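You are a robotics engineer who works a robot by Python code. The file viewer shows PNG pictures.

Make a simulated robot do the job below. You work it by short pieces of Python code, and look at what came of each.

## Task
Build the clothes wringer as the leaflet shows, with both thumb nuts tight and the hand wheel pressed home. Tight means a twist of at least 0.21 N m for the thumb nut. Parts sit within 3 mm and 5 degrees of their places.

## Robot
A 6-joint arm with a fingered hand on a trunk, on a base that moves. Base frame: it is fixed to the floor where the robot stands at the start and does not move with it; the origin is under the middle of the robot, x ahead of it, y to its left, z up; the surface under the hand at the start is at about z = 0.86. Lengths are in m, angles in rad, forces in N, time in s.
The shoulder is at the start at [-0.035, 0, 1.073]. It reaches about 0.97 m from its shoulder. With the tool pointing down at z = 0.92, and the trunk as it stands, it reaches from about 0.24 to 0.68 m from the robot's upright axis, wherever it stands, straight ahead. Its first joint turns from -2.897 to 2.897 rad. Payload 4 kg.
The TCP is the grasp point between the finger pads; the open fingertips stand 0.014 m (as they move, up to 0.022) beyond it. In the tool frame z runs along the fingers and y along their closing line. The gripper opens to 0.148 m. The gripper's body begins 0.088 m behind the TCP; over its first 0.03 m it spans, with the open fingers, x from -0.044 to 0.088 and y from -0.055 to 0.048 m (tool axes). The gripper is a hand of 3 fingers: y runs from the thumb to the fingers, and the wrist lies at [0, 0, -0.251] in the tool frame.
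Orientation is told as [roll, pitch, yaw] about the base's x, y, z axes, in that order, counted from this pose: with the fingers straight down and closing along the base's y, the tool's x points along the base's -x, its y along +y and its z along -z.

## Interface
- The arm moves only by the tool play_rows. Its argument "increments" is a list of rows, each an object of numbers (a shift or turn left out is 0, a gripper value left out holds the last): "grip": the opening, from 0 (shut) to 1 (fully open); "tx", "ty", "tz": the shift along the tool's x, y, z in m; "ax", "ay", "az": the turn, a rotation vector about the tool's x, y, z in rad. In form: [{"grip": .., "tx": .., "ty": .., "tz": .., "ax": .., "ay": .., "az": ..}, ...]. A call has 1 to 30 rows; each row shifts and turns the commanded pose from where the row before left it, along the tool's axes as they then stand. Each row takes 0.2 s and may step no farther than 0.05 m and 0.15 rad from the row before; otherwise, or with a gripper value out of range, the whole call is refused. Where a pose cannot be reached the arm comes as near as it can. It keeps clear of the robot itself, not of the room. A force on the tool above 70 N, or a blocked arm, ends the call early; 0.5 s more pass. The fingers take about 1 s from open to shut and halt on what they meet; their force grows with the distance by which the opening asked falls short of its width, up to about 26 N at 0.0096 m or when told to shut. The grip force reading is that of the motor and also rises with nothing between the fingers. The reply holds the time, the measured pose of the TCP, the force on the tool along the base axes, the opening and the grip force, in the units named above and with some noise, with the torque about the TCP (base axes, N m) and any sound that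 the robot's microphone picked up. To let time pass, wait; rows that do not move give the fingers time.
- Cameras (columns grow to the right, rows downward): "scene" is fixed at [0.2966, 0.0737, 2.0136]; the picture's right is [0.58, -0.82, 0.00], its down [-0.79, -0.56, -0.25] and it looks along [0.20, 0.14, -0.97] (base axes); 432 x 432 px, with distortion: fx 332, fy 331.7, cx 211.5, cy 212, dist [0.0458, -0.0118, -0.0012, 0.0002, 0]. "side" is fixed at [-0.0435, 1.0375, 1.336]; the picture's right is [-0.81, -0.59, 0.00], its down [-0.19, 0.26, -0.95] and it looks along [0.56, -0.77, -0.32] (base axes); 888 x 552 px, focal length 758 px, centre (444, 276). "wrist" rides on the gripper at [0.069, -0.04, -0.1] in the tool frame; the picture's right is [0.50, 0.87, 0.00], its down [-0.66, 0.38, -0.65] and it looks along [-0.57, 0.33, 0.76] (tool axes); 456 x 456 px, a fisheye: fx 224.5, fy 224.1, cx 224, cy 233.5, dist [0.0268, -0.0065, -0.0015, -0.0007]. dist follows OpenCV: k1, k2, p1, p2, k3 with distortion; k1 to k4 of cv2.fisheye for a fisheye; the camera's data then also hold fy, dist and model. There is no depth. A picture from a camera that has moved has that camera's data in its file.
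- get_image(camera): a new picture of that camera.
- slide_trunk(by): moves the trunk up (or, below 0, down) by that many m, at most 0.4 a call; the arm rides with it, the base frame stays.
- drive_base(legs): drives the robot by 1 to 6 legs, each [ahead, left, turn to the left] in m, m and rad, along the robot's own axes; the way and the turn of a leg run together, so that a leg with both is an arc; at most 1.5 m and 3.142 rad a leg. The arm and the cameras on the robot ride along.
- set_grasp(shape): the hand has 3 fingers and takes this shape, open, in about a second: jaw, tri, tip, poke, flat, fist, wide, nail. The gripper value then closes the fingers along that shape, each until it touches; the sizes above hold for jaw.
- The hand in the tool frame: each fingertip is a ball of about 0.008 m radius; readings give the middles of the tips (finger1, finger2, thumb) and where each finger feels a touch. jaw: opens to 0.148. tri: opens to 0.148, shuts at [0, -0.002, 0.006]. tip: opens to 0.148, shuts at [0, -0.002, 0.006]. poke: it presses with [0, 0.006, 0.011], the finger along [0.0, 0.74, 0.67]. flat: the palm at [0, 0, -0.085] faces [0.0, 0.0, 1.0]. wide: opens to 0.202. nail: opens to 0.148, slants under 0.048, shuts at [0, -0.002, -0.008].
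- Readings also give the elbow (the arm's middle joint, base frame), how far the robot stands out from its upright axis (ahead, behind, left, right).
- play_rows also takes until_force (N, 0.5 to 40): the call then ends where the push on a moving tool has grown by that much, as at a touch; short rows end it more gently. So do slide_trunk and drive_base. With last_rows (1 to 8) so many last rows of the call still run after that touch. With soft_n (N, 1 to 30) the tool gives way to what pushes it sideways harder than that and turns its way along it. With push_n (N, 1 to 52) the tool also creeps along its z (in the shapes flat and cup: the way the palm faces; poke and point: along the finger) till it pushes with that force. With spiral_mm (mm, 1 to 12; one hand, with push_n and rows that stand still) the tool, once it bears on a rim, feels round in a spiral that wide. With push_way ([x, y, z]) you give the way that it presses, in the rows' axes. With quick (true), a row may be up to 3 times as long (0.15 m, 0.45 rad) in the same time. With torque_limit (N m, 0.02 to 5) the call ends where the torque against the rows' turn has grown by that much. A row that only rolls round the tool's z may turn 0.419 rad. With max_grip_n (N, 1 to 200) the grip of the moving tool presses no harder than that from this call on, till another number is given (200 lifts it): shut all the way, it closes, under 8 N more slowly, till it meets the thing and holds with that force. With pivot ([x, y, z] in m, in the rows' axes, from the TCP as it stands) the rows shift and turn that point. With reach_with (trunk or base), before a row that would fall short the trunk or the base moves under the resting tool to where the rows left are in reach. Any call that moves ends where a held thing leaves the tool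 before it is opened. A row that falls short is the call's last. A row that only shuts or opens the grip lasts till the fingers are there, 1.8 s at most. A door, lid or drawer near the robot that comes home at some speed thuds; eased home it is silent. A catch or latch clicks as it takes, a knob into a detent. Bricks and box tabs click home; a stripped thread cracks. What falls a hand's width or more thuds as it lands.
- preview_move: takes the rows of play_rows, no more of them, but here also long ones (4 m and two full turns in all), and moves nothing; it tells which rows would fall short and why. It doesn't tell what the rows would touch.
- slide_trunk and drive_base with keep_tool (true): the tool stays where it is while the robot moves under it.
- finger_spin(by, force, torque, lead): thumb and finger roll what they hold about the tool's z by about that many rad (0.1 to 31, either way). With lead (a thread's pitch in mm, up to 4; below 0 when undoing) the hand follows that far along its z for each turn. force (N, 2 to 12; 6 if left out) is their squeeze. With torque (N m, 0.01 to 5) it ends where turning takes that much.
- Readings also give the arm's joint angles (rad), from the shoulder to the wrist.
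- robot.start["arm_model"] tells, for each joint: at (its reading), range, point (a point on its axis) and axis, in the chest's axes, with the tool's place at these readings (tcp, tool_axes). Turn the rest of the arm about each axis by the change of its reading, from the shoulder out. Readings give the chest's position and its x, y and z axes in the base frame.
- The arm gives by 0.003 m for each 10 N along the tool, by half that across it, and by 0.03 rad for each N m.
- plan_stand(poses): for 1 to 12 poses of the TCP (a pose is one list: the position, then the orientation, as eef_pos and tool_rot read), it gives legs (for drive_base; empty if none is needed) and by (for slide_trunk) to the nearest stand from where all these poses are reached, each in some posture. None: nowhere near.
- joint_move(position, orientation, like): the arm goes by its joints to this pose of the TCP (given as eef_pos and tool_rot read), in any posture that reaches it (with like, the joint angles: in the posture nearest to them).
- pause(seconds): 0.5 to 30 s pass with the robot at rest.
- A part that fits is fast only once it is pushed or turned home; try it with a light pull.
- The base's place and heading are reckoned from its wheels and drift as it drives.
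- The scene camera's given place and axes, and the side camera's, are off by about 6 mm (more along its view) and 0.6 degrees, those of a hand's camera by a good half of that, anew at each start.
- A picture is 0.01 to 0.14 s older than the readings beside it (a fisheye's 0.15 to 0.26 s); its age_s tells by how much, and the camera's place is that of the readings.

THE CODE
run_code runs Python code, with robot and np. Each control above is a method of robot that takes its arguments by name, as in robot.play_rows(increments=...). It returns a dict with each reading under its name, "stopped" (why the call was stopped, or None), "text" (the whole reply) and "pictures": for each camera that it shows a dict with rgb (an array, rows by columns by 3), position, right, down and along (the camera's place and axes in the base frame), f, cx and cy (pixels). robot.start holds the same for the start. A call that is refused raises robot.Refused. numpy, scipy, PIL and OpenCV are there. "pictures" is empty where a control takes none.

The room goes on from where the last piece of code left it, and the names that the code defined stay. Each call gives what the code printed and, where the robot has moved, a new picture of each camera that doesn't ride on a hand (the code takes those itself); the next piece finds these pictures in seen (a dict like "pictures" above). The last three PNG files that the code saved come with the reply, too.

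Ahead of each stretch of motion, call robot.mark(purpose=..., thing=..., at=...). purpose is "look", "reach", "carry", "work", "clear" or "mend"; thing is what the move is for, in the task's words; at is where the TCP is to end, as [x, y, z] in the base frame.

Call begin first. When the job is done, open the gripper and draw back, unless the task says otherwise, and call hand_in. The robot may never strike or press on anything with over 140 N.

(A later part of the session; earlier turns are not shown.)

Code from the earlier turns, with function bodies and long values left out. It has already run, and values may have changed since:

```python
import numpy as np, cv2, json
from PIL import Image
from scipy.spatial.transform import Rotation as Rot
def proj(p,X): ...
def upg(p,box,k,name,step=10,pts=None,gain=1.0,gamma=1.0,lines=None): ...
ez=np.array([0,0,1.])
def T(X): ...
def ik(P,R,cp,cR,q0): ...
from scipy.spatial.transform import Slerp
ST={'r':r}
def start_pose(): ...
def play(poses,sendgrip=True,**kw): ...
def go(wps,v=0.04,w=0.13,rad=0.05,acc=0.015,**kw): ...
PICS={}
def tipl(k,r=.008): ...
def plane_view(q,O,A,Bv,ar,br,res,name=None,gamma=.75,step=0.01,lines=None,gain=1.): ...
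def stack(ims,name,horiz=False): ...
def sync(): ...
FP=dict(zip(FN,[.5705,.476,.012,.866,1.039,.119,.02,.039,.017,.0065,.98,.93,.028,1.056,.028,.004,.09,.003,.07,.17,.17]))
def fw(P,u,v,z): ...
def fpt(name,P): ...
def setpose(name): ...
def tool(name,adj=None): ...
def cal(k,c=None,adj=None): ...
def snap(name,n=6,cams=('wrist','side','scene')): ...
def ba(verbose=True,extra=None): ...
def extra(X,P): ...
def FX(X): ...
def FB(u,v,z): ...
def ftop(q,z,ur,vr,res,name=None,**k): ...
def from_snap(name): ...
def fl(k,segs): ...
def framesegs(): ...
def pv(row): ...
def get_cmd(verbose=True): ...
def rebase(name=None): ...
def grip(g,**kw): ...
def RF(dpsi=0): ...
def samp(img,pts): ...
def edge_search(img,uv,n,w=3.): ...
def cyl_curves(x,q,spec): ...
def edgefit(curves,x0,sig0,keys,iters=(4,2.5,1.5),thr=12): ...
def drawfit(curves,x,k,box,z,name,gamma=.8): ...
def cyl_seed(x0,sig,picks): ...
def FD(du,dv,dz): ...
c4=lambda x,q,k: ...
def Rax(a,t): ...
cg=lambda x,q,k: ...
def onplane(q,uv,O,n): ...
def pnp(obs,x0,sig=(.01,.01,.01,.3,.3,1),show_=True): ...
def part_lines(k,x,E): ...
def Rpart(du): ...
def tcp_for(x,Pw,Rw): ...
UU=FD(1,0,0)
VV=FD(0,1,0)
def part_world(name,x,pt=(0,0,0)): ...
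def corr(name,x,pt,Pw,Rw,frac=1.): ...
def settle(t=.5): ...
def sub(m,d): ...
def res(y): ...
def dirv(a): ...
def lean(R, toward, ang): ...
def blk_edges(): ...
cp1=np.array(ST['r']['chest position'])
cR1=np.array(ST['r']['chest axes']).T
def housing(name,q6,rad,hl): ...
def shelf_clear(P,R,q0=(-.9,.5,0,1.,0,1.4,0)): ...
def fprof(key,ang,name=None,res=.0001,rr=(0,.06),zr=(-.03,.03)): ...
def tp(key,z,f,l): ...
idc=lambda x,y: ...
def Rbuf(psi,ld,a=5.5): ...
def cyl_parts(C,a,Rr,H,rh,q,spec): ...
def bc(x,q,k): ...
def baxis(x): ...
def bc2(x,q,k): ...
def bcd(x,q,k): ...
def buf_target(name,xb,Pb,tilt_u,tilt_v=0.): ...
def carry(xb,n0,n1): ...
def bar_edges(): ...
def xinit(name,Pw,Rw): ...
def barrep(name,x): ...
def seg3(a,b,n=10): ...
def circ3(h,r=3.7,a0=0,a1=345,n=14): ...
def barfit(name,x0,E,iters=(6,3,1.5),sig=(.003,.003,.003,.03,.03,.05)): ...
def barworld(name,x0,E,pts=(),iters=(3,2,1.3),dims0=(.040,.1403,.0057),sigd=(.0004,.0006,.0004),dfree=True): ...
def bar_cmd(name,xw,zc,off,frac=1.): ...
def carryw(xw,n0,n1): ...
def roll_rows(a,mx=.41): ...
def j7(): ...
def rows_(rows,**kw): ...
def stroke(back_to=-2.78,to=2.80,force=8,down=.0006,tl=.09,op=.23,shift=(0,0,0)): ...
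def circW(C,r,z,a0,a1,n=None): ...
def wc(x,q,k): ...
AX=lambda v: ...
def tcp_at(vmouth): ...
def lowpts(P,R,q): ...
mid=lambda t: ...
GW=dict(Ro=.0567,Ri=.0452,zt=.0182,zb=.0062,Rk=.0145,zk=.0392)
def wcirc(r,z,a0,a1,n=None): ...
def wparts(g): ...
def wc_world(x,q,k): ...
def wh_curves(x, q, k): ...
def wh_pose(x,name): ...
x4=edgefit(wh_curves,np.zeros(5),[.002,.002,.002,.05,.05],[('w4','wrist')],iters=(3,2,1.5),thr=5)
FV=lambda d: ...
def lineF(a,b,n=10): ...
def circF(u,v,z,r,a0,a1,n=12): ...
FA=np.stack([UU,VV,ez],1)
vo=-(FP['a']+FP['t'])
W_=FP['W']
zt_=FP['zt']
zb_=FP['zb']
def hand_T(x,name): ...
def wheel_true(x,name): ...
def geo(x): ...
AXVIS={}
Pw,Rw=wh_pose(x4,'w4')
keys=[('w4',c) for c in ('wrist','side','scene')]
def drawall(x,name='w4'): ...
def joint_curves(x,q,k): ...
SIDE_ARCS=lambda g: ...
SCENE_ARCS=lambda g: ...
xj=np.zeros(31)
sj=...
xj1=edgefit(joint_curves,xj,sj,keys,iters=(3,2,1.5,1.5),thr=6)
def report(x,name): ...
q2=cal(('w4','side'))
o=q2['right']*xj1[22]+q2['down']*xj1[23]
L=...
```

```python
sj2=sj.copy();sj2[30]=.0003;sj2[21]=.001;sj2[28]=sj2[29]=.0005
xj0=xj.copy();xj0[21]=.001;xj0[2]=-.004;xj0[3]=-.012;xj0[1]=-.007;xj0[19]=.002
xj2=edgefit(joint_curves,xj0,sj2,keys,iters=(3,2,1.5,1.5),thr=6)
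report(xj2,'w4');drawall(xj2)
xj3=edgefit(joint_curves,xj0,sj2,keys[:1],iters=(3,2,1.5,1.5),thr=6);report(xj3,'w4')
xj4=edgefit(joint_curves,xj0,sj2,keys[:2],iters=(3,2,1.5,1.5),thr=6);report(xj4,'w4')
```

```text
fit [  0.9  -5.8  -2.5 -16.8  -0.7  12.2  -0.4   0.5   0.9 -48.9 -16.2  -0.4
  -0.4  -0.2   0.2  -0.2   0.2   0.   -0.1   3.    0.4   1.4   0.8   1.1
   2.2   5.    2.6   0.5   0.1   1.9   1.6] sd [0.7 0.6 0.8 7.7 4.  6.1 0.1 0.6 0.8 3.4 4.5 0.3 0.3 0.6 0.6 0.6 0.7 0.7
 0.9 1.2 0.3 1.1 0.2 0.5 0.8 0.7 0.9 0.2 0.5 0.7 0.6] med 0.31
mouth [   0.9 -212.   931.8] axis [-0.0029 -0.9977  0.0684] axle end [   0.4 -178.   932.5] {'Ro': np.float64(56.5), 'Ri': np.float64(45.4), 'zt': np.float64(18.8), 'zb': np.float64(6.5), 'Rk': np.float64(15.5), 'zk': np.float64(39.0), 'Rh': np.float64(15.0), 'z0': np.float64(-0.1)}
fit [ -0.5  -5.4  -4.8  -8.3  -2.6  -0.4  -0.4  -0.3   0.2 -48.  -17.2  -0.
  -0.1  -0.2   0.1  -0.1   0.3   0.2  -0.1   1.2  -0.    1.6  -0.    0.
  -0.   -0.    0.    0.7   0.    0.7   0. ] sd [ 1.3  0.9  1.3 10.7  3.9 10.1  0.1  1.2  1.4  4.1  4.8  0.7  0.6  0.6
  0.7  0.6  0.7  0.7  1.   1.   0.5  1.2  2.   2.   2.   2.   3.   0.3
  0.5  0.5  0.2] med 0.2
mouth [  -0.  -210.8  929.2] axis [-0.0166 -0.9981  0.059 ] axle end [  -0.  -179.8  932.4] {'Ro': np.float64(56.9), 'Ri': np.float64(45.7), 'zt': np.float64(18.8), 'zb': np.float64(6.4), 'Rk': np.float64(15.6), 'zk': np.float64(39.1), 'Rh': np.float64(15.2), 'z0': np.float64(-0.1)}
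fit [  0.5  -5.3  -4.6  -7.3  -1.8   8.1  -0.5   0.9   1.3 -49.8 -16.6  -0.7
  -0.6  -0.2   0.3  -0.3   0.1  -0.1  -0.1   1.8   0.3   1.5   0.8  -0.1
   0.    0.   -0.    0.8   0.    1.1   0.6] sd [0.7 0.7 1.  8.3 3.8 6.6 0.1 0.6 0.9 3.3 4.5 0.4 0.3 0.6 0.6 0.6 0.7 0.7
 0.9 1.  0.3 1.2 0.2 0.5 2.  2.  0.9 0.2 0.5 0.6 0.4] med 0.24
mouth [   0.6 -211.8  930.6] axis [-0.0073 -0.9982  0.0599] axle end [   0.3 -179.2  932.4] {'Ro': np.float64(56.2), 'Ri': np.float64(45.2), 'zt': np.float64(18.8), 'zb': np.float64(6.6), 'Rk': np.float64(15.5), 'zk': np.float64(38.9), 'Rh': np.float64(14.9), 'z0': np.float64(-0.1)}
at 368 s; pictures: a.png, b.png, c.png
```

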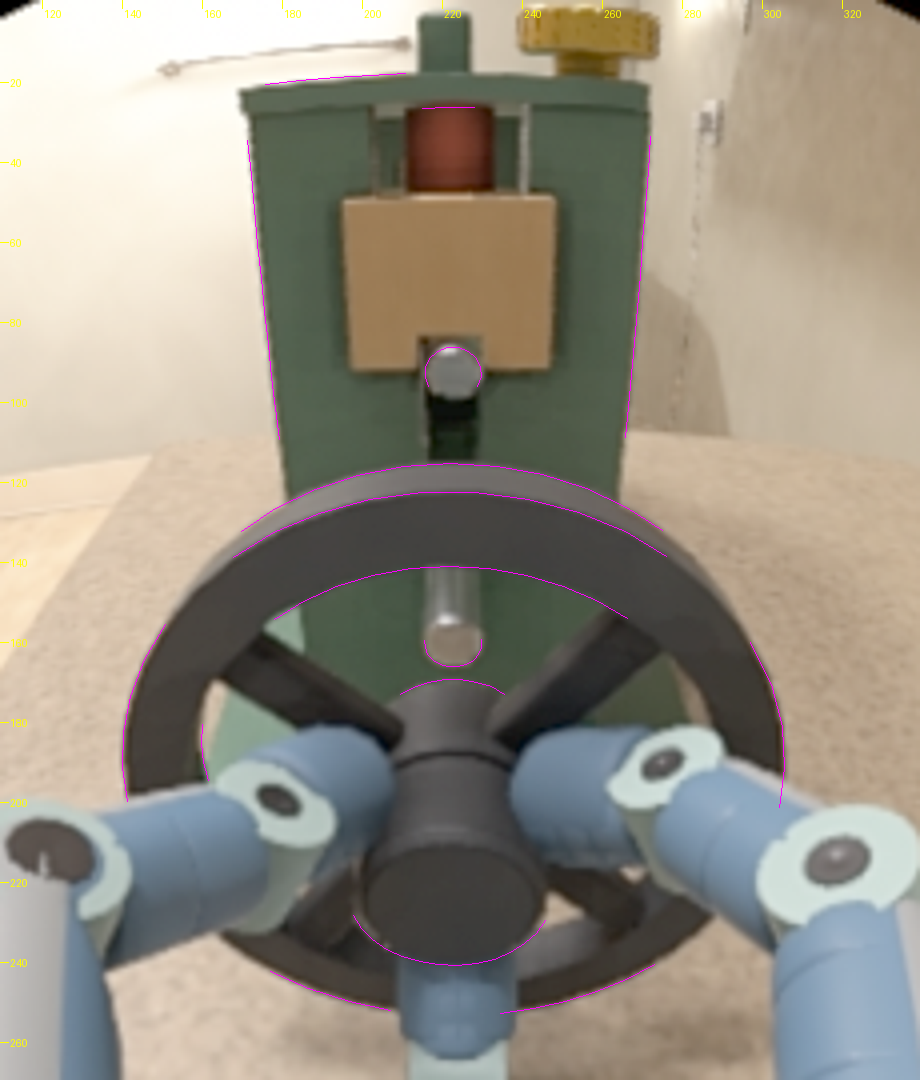

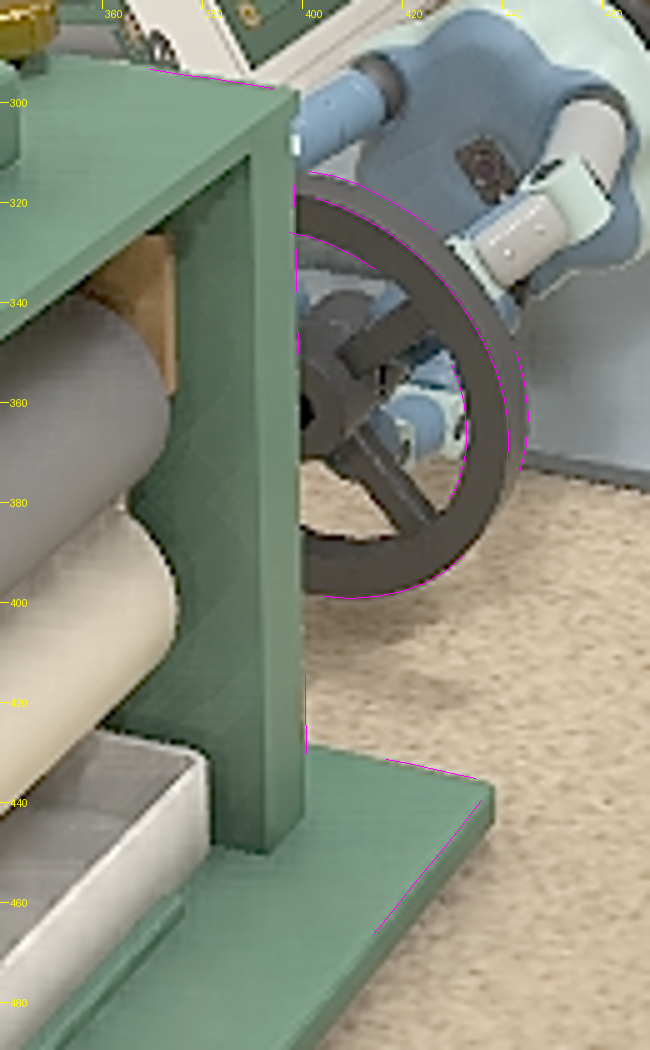

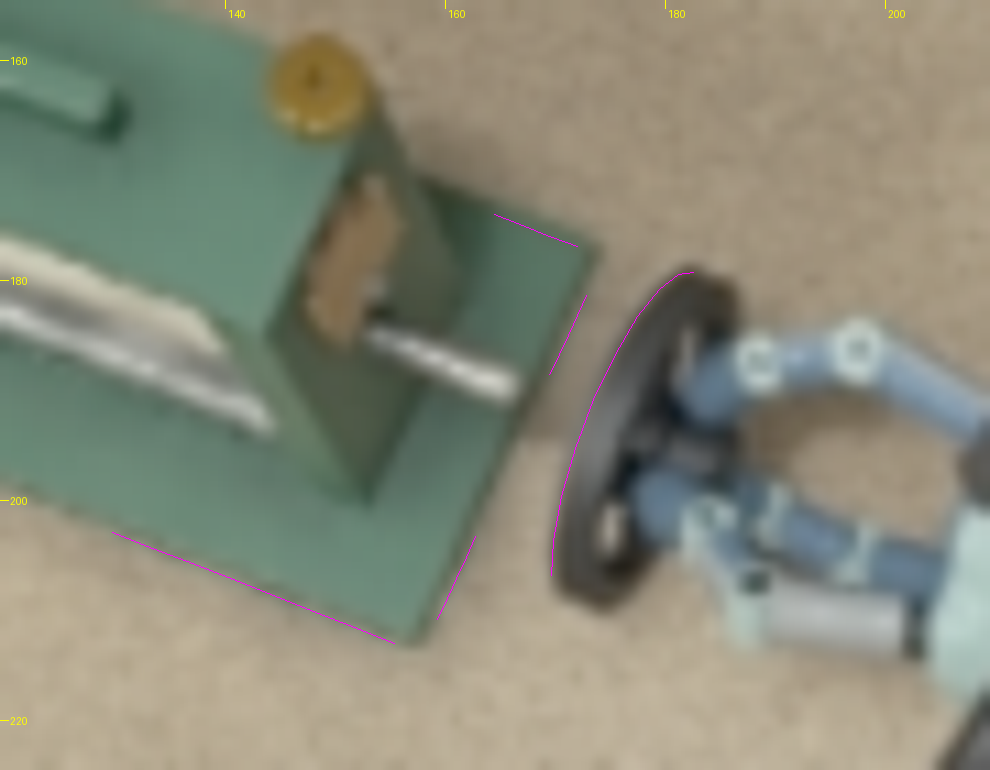

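```python
def move_wheel(name,x,dF,axis_now,**kw):
    """shift the mouth by dF (frame axes) and turn its axis onto -VV"""
    Pw,Rw=wh_pose(x[6:11],name);P,R=start_pose();Pm,Rm=tool(name);M=Pw+(P-Pm)
    dR=Rot.align_vectors([-VV],[FA@np.array(axis_now)])[0].as_matrix()
    return M+FA@np.array(dF)+dR@(P-M),dR@R
P1,R1=move_wheel('w4',xj4,[-.0002,.0285,.0017],[-.008,-.998,.06])
q_=ik(P1,R1,cp1,cR1,np.array(ST['r']['joint angles']))[0];print(T(P1),lowpts(P1+FA@np.array([0,-.0055,-.004]),R1,q_))
Pa,Ra=start_pose()
for t in (0,.33,.66):
    Rt=Slerp([0,1],Rot.from_matrix([Ra,R1]))(t).as_matrix();print(lowpts(Pa+(P1-Pa)*t+FA@np.array([0,-.0055,-.004]),Rt,q_))
```

```text
[0.5712 0.2564 0.9408] (np.float64(0.019), np.float64(0.892))
(np.float64(0.011), np.float64(0.898))
(np.float64(0.013), np.float64(0.896))
(np.float64(0.015), np.float64(0.894))
at 368 s; pictures: none, as the robot has not moved
```

```python
robot.mark(purpose='carry',thing='hand wheel',at=[float(x) for x in P1])
r=go([(P1,R1,None)],v=.01,w=.03,acc=.004,until_force=4)
settle(.5);snap('w5',n=8);rebase('w5')
AXVIS['w5']=False
keys5=[('w5',c) for c in ('wrist','side')]
SIDE_ARCS=lambda g:[(g['Ro'],g['zt'],115,135),(g['Ro'],g['zt'],165,200),(g['Ro'],g['zb'],215,240),(g['Ri'],g['zb'],160,210),(g['Ro'],g['zb'],125,190)]
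sj5=sj2.copy();sj5[11:19]=.0002;sj5[22:24]=.0003;sj5[26]=.0003;sj5[21]=.0005;sj5[27]=.0002
xj5=edgefit(joint_curves,xj4,sj5,keys5,iters=(3,2,1.5,1.5),thr=6);report(xj5,'w5')
drawfit(joint_curves,xj5,('w5','wrist'),(110,0,340,270),4,'a.png',gamma=.6)
drawfit(joint_curves,xj5,('w5','side'),(340,280,470,490),5,'b.png',gamma=.6)
```

```text
t 370.0 stopped None TCP(flz) [0.5723 0.256  0.9411] rot [ -77.52   59.13 -167.74] F(flz) [ 0.1 -0.2 -0.7] M [-0.009 -0.039 -0.01 ]
   opening: 0.0277 | grasp_force: 26.1 | fingertips: [[0.0155, 0.009, 0.0048], [-0.0176, 0.0096, 0.0049], [0.0012, -0.0195, 0.0056]] | touch: [[0.0115, 0.0071, 0.0048], [-0.0144, 0.0079, 0.0042], [-0.0007, -0.0154, 0.0052]] | joint angles: [0.18, 0.677, 0.0, 2.042, 1.323, 1.55, -0.801] | joints allow a turn about the tool's z of: [3.665, -2.094] | trunk [-0.225, 0.092]
t 370.5 stopped None TCP(flz) [0.5722 0.2559 0.941 ] rot [ -77.52   59.13 -167.74] F(flz) [-0.4  0.5 -0.8] M [-0.032  0.038  0.01 ]
   mean force: [-0.14, 0.16, -1.3] | opening: 0.0277 | grasp_force: 25.8 | fingertips: [[0.0155, 0.009, 0.0048], [-0.0176, 0.0096, 0.0049], [0.0012, -0.0195, 0.0056]] | touch: [[0.0123, 0.0072, 0.0053], [-0.0148, 0.0071, 0.0049], [-0.001, -0.0151, 0.0044]] | joint angles: [0.18, 0.677, 0.0, 2.042, 1.323, 1.55, -0.801] | trunk [-0.225, 0.092]
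w5 pose [0.5725 0.2565 0.9407] [ -77.49   59.11 -167.7 ]
cmd [0.5709 0.2565 0.9401] [ -77.62   59.25 -167.97] fit 0.0011
  measured-commanded [1.7 0.  0.5] [-0.09  0.12  0.16]
fit [  0.5  -5.6  -6.1  -5.   -0.9  13.2  -0.5   1.    1.4 -48.9 -14.6  -0.7
  -0.6  -0.2   0.3  -0.3   0.1  -0.2  -0.    1.8   0.3   1.5   0.8  -0.2
   0.    0.   -0.    0.8   0.    1.1   0.5] sd [0.6 0.5 0.6 6.  3.5 6.9 0.1 0.3 0.3 3.6 4.6 0.1 0.1 0.2 0.2 0.2 0.2 0.2
 0.2 6.  1.  0.5 0.2 0.2 2.  2.  0.3 0.2 0.5 0.3 0.2] med 0.26
mouth [   0.6 -183.5  931.7] axis [ 0.0106 -0.9999 -0.0049] axle end [   0.3 -179.2  932.4] {'Ro': np.float64(56.2), 'Ri': np.float64(45.2), 'zt': np.float64(18.8), 'zb': np.float64(6.6), 'Rk': np.float64(15.4), 'zk': np.float64(38.9), 'Rh': np.float64(14.8), 'z0': np.float64(-0.0)}
at 371 s; pictures: scene, side, a.png, b.png
```

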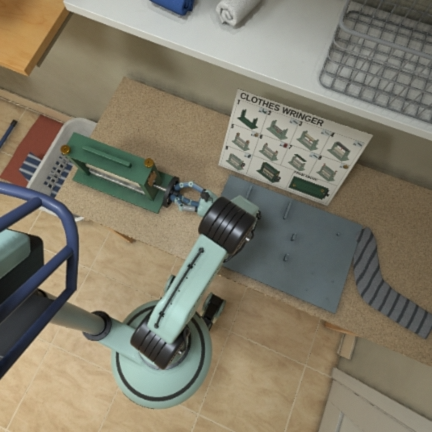

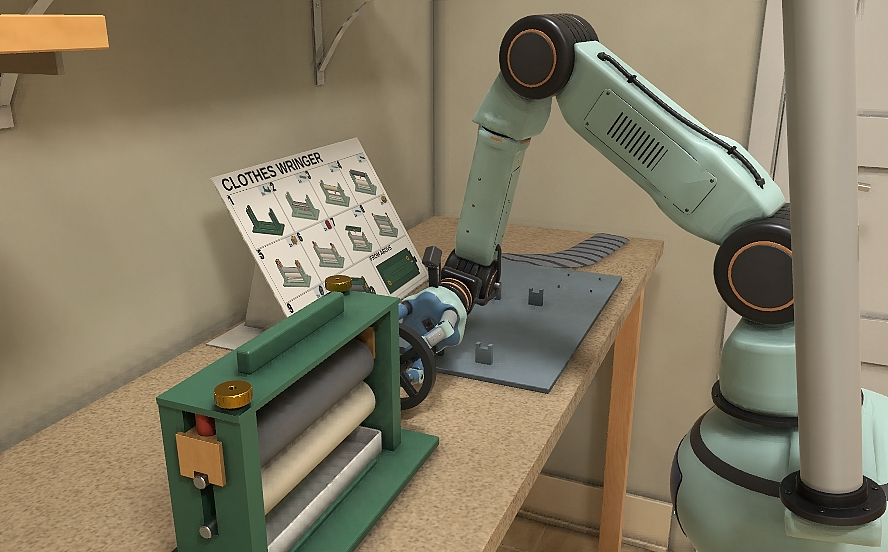

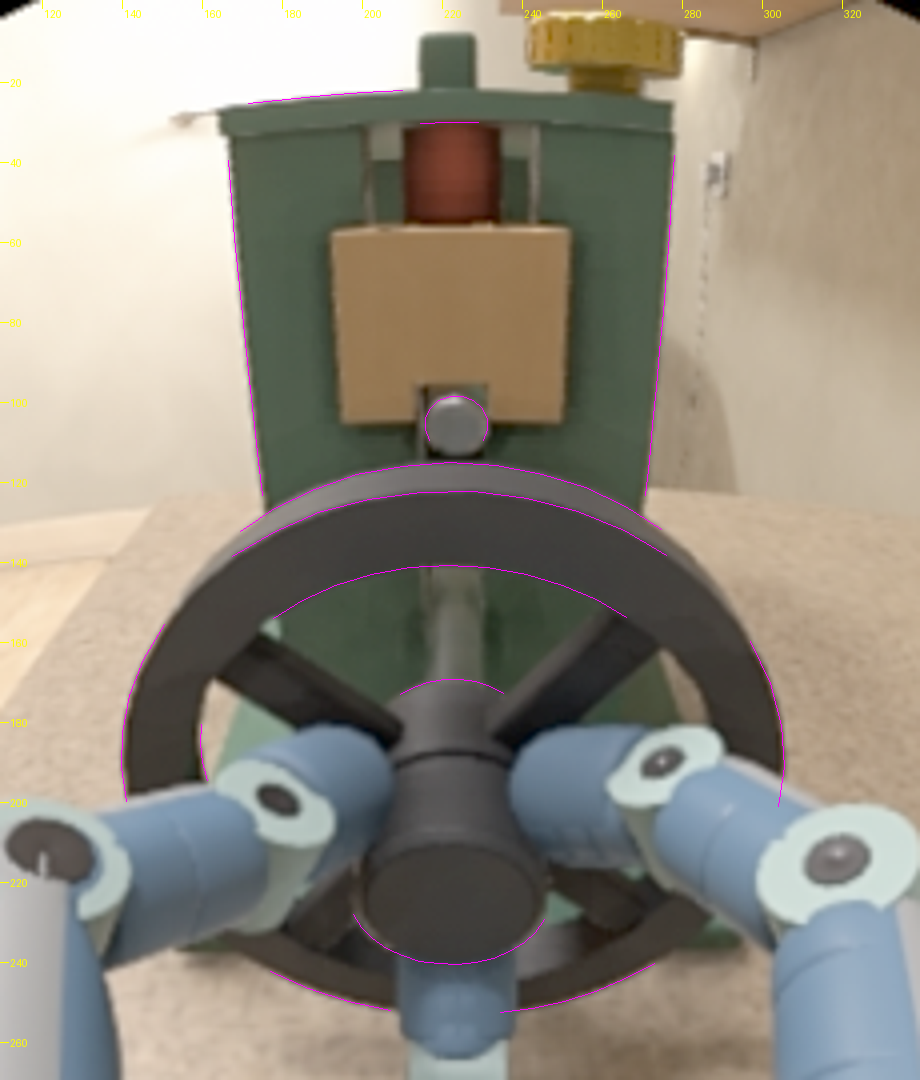

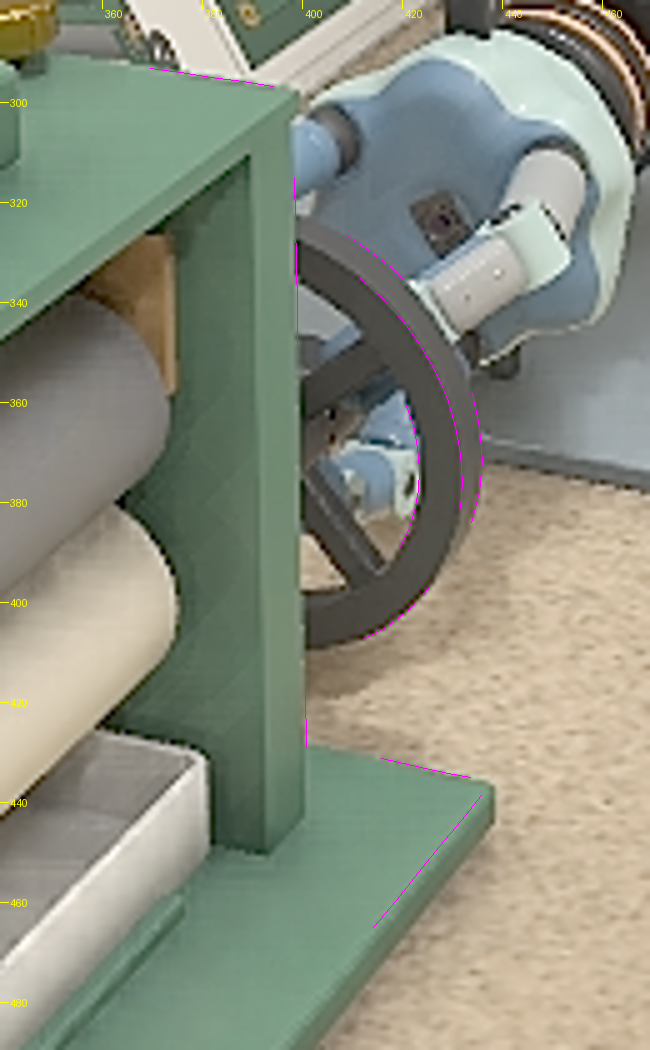

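```python
def truecam(x,name):
    q=cal((name,'wrist'));P,dR,d=hand_T(x,name);q=dict(q);q['position']=P+d+dR@(q['position']-P)
    for k in ('right','down','along'): q[k]=dR@q[k]
    return q
qt=truecam(xj5,'w5')
Pw,Rw=wheel_true(xj5,'w5')
ln=[[(s*.006+.0003,-.13),(s*.006+.0003,-.179)] for s in (1,-1)]
im1=plane_view(qt,.9324*ez+FB(0,0,0),UU,VV,(-.025,.025),(-.115,-.20),.0001,None,gamma=.8,gain=1.6,step=.005)
qt4=truecam(xj4,'w4')
im2=plane_view(qt4,.9324*ez+FB(0,0,0),UU,VV,(-.025,.025),(-.135,-.22),.0001,None,gamma=.8,gain=1.6,step=.005)
im=Image.new('RGB',(1000,850));im.paste(im1,(0,0));im.paste(im2,(500,0));im.save('a.png')
upg(PICS['w5','wrist'],(195,135,255,200),14,'b.png',step=5,gamma=.8,gain=1.8)
```

```text
at 371 s; pictures: a.png, b.png
```

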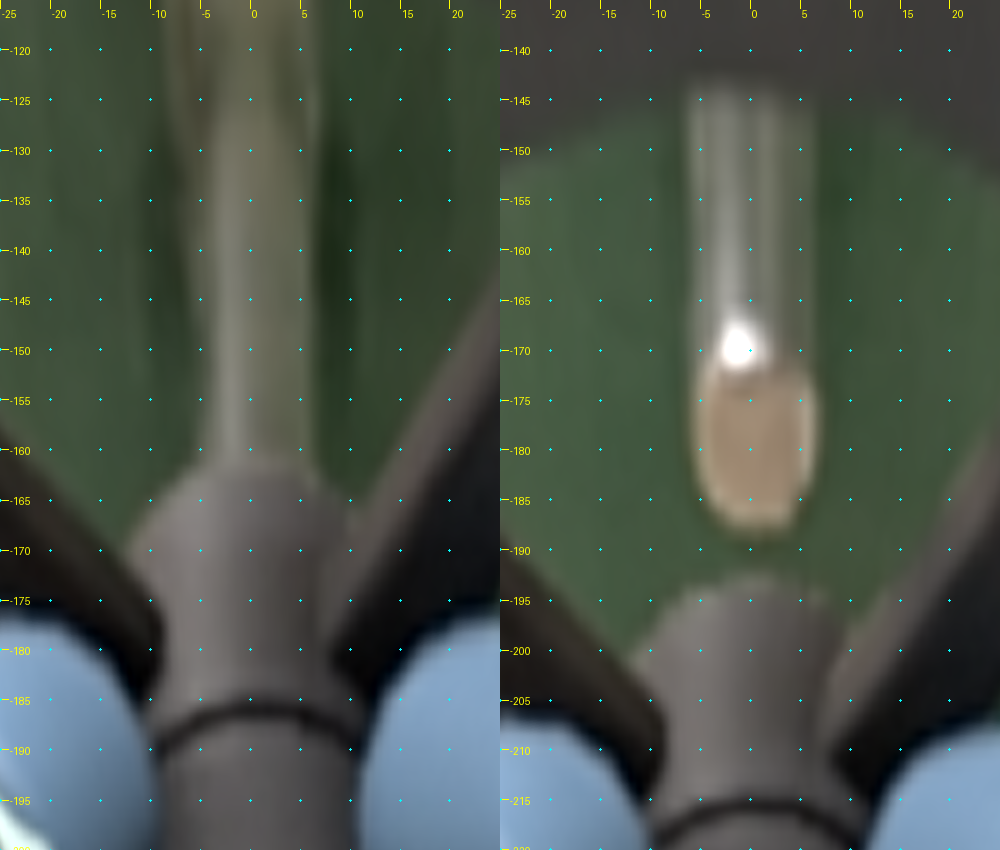

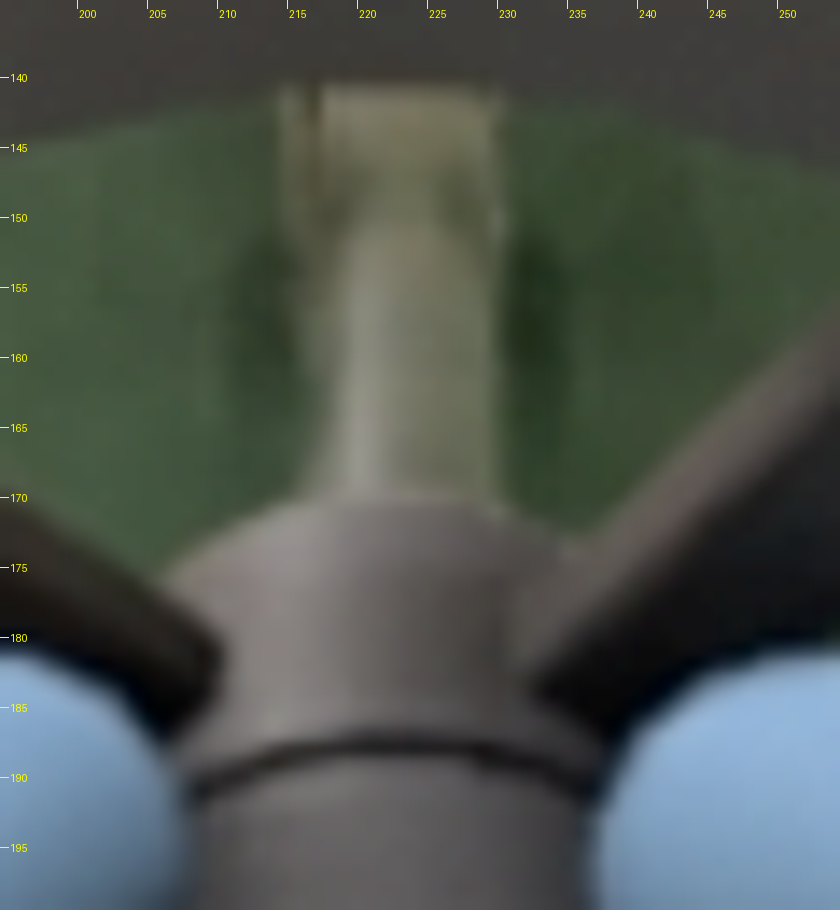

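```python
Pa,Ra=start_pose()
P2=Pa+FA@np.array([-.0002,.003,.0007]);P3=P2+.024*VV
robot.mark(purpose='work',thing='hand wheel',at=[float(x) for x in P3])
r=go([(P2,Ra,None),(P3,Ra,None)],v=.002,acc=.002,rad=.001,until_force=6)
settle(.5);snap('w6',n=8);rebase('w6')
AXVIS['w6']=False
keys6=[('w6',c) for c in ('wrist','side')]
xj6=edgefit(joint_curves,xj5,sj5,keys6,iters=(3,2,1.5,1.5),thr=6);report(xj6,'w6')
drawfit(joint_curves,xj6,('w6','wrist'),(110,0,340,270),4,'a.png',gamma=.6)
L=[proj(q2,circF(0,v,z,r_,0,360,40)) for v,z,r_ in ((.145,.9324,.006),(.145,.9795,.006))]
upg(PICS['w6','side'],(160,430,270,552),8,'b.png',step=10,gamma=.7,lines=L)
```

```text
t 372.2 stopped stopped in row 6: the force on the tool changed by as much as was asked; the commanded pose now lies on the row's line, as far along as the tool got TCP(flz) [0.5698 0.261  0.9416] rot [ -77.52   59.13 -167.86] F(flz) [-0.1 -2.4 -0.8] M [-0.031 -0.003 -0.03 ]
   opening: 0.0282 | grasp_force: 26.1 | fingertips: [[0.0155, 0.009, 0.0048], [-0.0176, 0.0096, 0.0049], [0.0012, -0.0195, 0.0056]] | touch: [[0.0118, 0.0069, 0.0045], [-0.0138, 0.0077, 0.0042], [-0.0009, -0.015, 0.0048]] | joint angles: [0.171, 0.672, 0.0, 2.054, 1.333, 1.545, -0.806] | joints allow a turn about the tool's z of: [3.665, -2.094] | stopped in row 6: the force on the tool changed by as much as was asked; the commanded pose now lies on the row's line, as far along as the tool got | trunk [-0.225, 0.092]
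t 372.7 stopped None TCP(flz) [0.5698 0.261  0.9416] rot [ -77.52   59.13 -167.86] F(flz) [ 0.2 -2.5 -1. ] M [-0.024 -0.015 -0.04 ]
   mean force: [1.18, -1.91, -0.95] | opening: 0.0282 | grasp_force: 26.4 | fingertips: [[0.0155, 0.009, 0.0048], [-0.0176, 0.0096, 0.0049], [0.0012, -0.0195, 0.0056]] | touch: [[0.0117, 0.0067, 0.0045], [-0.0142, 0.0073, 0.0043], [-0.0011, -0.0155, 0.0052]] | joint angles: [0.171, 0.672, 0.0, 2.054, 1.332, 1.545, -0.806] | trunk [-0.225, 0.092]
w6 pose [0.5696 0.2604 0.941 ] [ -77.5    59.11 -167.82]
cmd [0.5707 0.2616 0.9409] [ -77.6    59.25 -167.97] fit 0.0011
  measured-commanded [-1.1 -1.2  0.1] [-0.08  0.13  0.06]
fit [  1.   -5.4  -5.6  -3.9  -1.6  13.7  -0.5   1.1   1.7 -54.5 -25.2  -0.7
  -0.6  -0.2   0.3  -0.4   0.   -0.2  -0.    1.8   0.3   1.6   0.8  -0.2
   0.    0.    0.    0.9   0.    1.2   0.6] sd [0.6 0.5 0.5 6.  3.3 7.  0.1 0.3 0.3 3.7 4.7 0.1 0.1 0.2 0.2 0.2 0.2 0.2
 0.2 6.  1.  0.5 0.2 0.2 2.  2.  0.3 0.2 0.5 0.3 0.2] med 0.21
mouth [  -1.3 -179.5  932.4] axis [-0.0014 -1.      0.    ] axle end [   0.3 -179.2  932.4] {'Ro': np.float64(56.2), 'Ri': np.float64(45.2), 'zt': np.float64(18.8), 'zb': np.float64(6.6), 'Rk': np.float64(15.4), 'zk': np.float64(38.8), 'Rh': np.float64(14.8), 'z0': np.float64(-0.0)}
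at 373 s; pictures: scene, side, a.png, b.png
```

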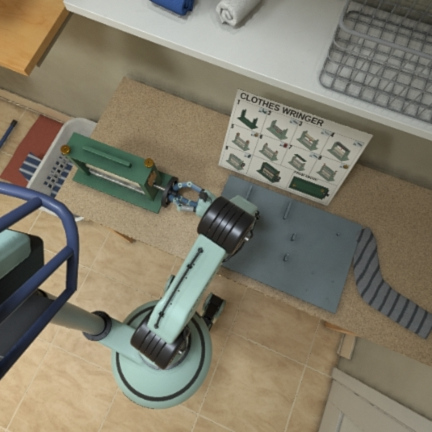

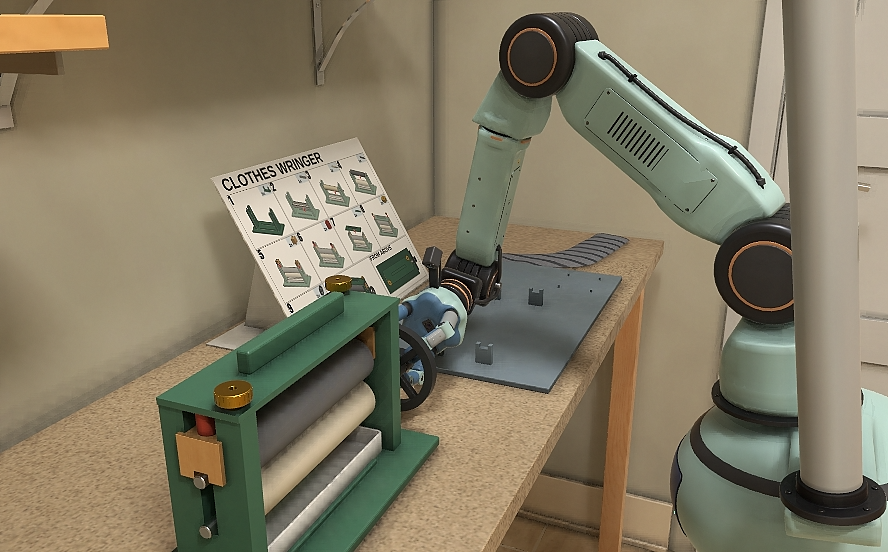

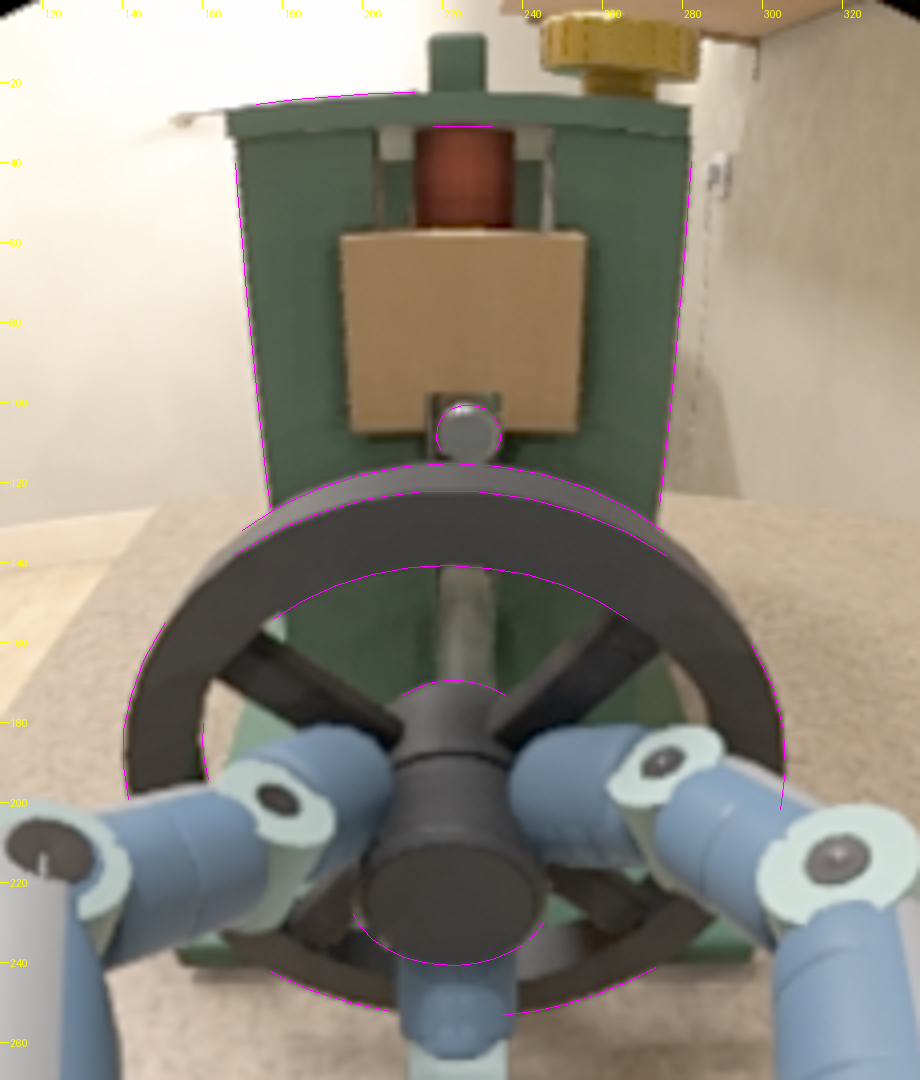

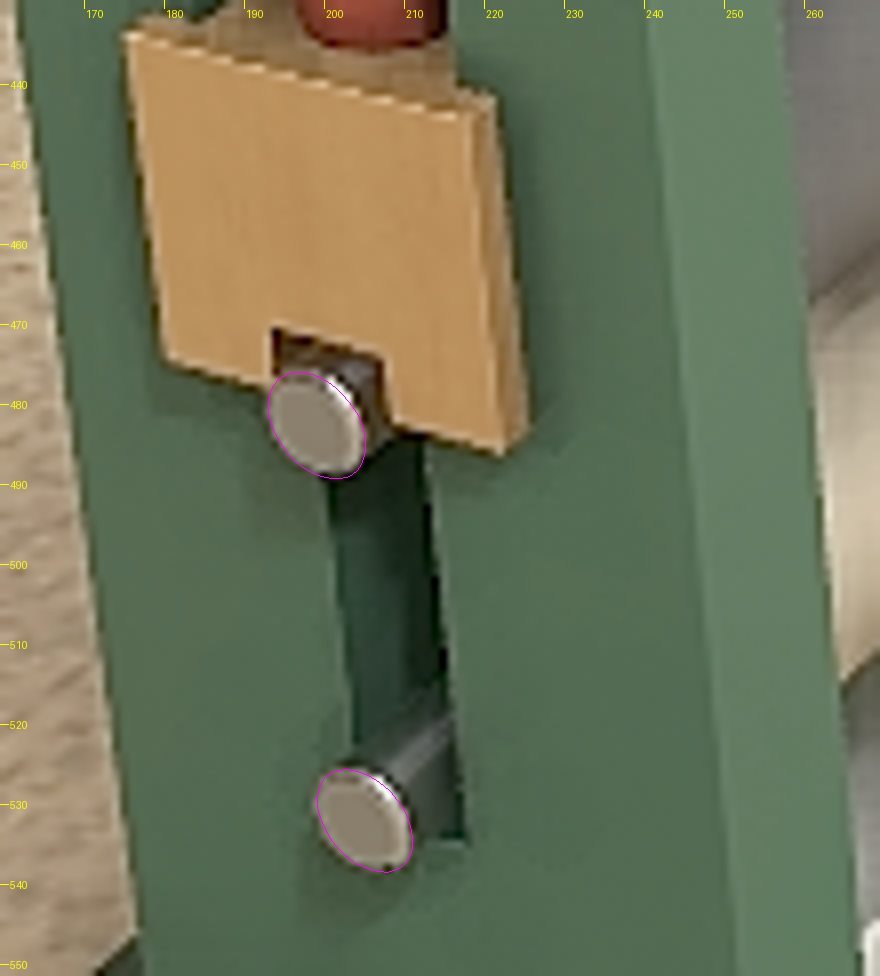

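```python
qt6=truecam(xj6,'w6')
im1=plane_view(qt6,.9324*ez+FB(0,0,0),UU,VV,(-.025,.025),(-.115,-.20),.0001,None,gamma=.8,gain=1.6,step=.005)
im2=plane_view(qt,.9324*ez+FB(0,0,0),UU,VV,(-.025,.025),(-.115,-.20),.0001,None,gamma=.8,gain=1.6,step=.005)
im=Image.new('RGB',(1000,850));im.paste(im1,(0,0));im.paste(im2,(500,0));im.save('a.png')
for n in ('w5','w6'):
    Pw_,Rw_=wheel_true({'w5':xj5,'w6':xj6}[n],n);print(n,(FX(Pw_)*1000).round(1),FX(truecam({'w5':xj5,'w6':xj6}[n],n)['position']).round(4))
```

```text
w5 [   0.6 -183.5  931.7] [ 0.0046 -0.3179  1.029 ]
w6 [  -1.3 -179.6  932.4] [ 0.002  -0.3138  1.0296]
at 373 s; pictures: a.png
```

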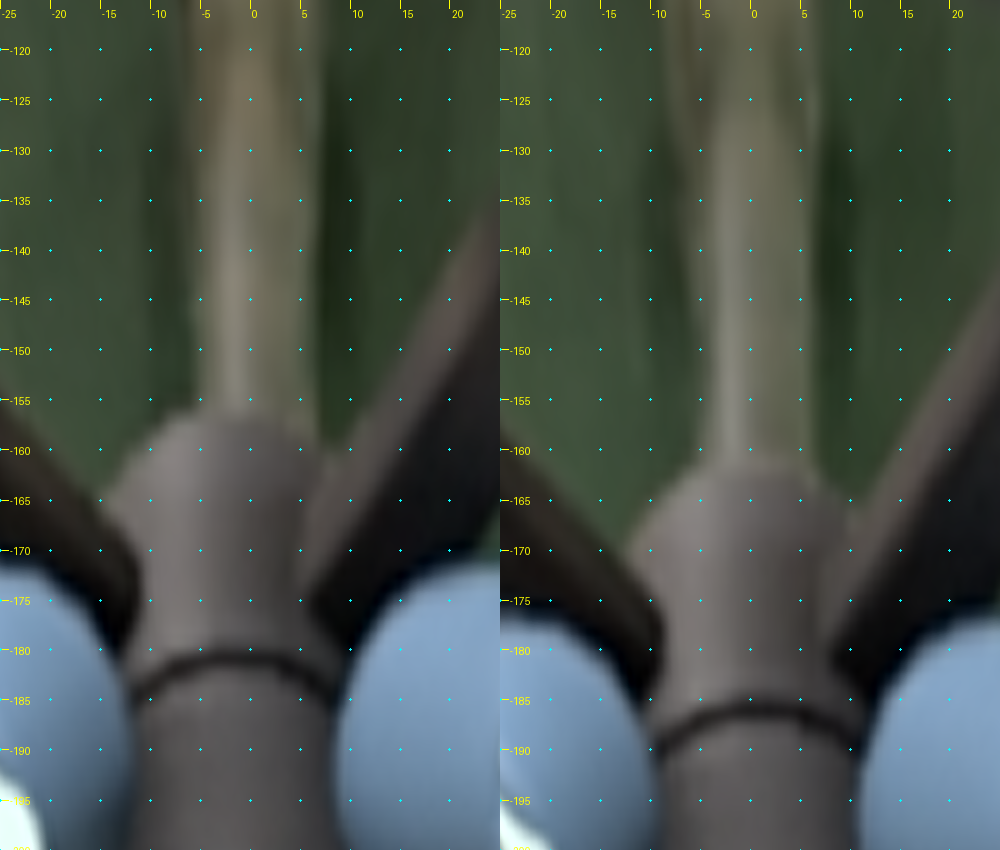

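```python
Pa,Ra=start_pose()
P2=Pa+FA@np.array([.0014,-.0003,0]);P3=P2+.02*VV
robot.mark(purpose='work',thing='hand wheel',at=[float(x) for x in P3])
poses=[(Pa+(P2-Pa)*t,Ra,None) for t in (.5,1,1)]+[(P2+VV*d,Ra,None) for d in np.r_[.0007,.0015,.0025,np.arange(.004,.0201,.002)]]
r=play(poses,sendgrip=False,until_force=6)
settle(.5);snap('w7',n=8);rebase('w7')
AXVIS['w7']=False
xj7=edgefit(joint_curves,xj6,sj5,[('w7','wrist'),('w7','side')],iters=(3,2,1.5,1.5),thr=6);report(xj7,'w7')
drawfit(joint_curves,xj7,('w7','wrist'),(110,0,340,270),4,'a.png',gamma=.6)
upg(PICS['w7','side'],(160,430,270,552),8,'b.png',step=10,gamma=.7,lines=L)
```

```text
t 376.0 stopped None TCP(flz) [0.5727 0.2793 0.9417] rot [ -77.64   59.13 -167.86] F(flz) [-0.7 -3.5  0.6] M [-0.031 -0.003  0.02 ]
   opening: 0.0283 | grasp_force: 26.0 | fingertips: [[0.0155, 0.009, 0.0048], [-0.0176, 0.0096, 0.0049], [0.0012, -0.0195, 0.0056]] | touch: [[0.0113, 0.0059, 0.005], [-0.0147, 0.0078, 0.0039], [-0.0016, -0.0156, 0.0052]] | joint angles: [0.127, 0.668, 0.0, 2.058, 1.372, 1.527, -0.805] | joints allow a turn about the tool's z of: [3.665, -2.094] | heard: snap | trunk [-0.225, 0.092]
t 376.5 stopped None TCP(flz) [0.5727 0.2793 0.9417] rot [ -77.64   59.13 -167.86] F(flz) [-0.6 -4.   1.9] M [-0.037  0.019  0.02 ]
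   mean force: [0.58, -3.62, 1.09] | opening: 0.0283 | grasp_force: 26.0 | fingertips: [[0.0155, 0.009, 0.0048], [-0.0176, 0.0096, 0.0049], [0.0012, -0.0195, 0.0056]] | touch: [[0.0124, 0.0059, 0.0048], [-0.0136, 0.0078, 0.0033], [-0.0005, -0.0143, 0.005]] | joint angles: [0.127, 0.668, 0.0, 2.058, 1.372, 1.527, -0.803] | trunk [-0.225, 0.092]
w7 pose [0.5724 0.2794 0.9412] [ -77.62   59.1  -167.84]
cmd [0.5717 0.2812 0.9408] [ -77.61   59.25 -167.96] fit 0.0011
  measured-commanded [ 0.7 -1.8  0.4] [-0.02  0.14  0.13]
fit [  0.5  -4.9  -6.2   0.   -2.2  20.4  -0.5   1.5   2.  -56.7  -9.4  -0.8
  -0.7  -0.1   0.3  -0.3  -0.   -0.1  -0.    1.8   0.3   1.6   0.9  -0.2
   0.    0.   -0.    0.9   0.    1.1   0.6] sd [0.6 0.5 0.5 6.7 3.3 9.1 0.1 0.3 0.3 3.7 4.6 0.1 0.1 0.2 0.2 0.2 0.2 0.2
 0.2 6.  1.  0.5 0.2 0.2 2.  2.  0.3 0.2 0.5 0.3 0.2] med 0.26
mouth [   0.6 -160.5  932.6] axis [ 0.0228 -0.9997 -0.0034] axle end [   0.3 -179.2  932.4] {'Ro': np.float64(56.1), 'Ri': np.float64(45.1), 'zt': np.float64(18.8), 'zb': np.float64(6.6), 'Rk': np.float64(15.5), 'zk': np.float64(38.8), 'Rh': np.float64(14.9), 'z0': np.float64(-0.0)}
at 377 s; pictures: scene, side, a.png, b.png
```

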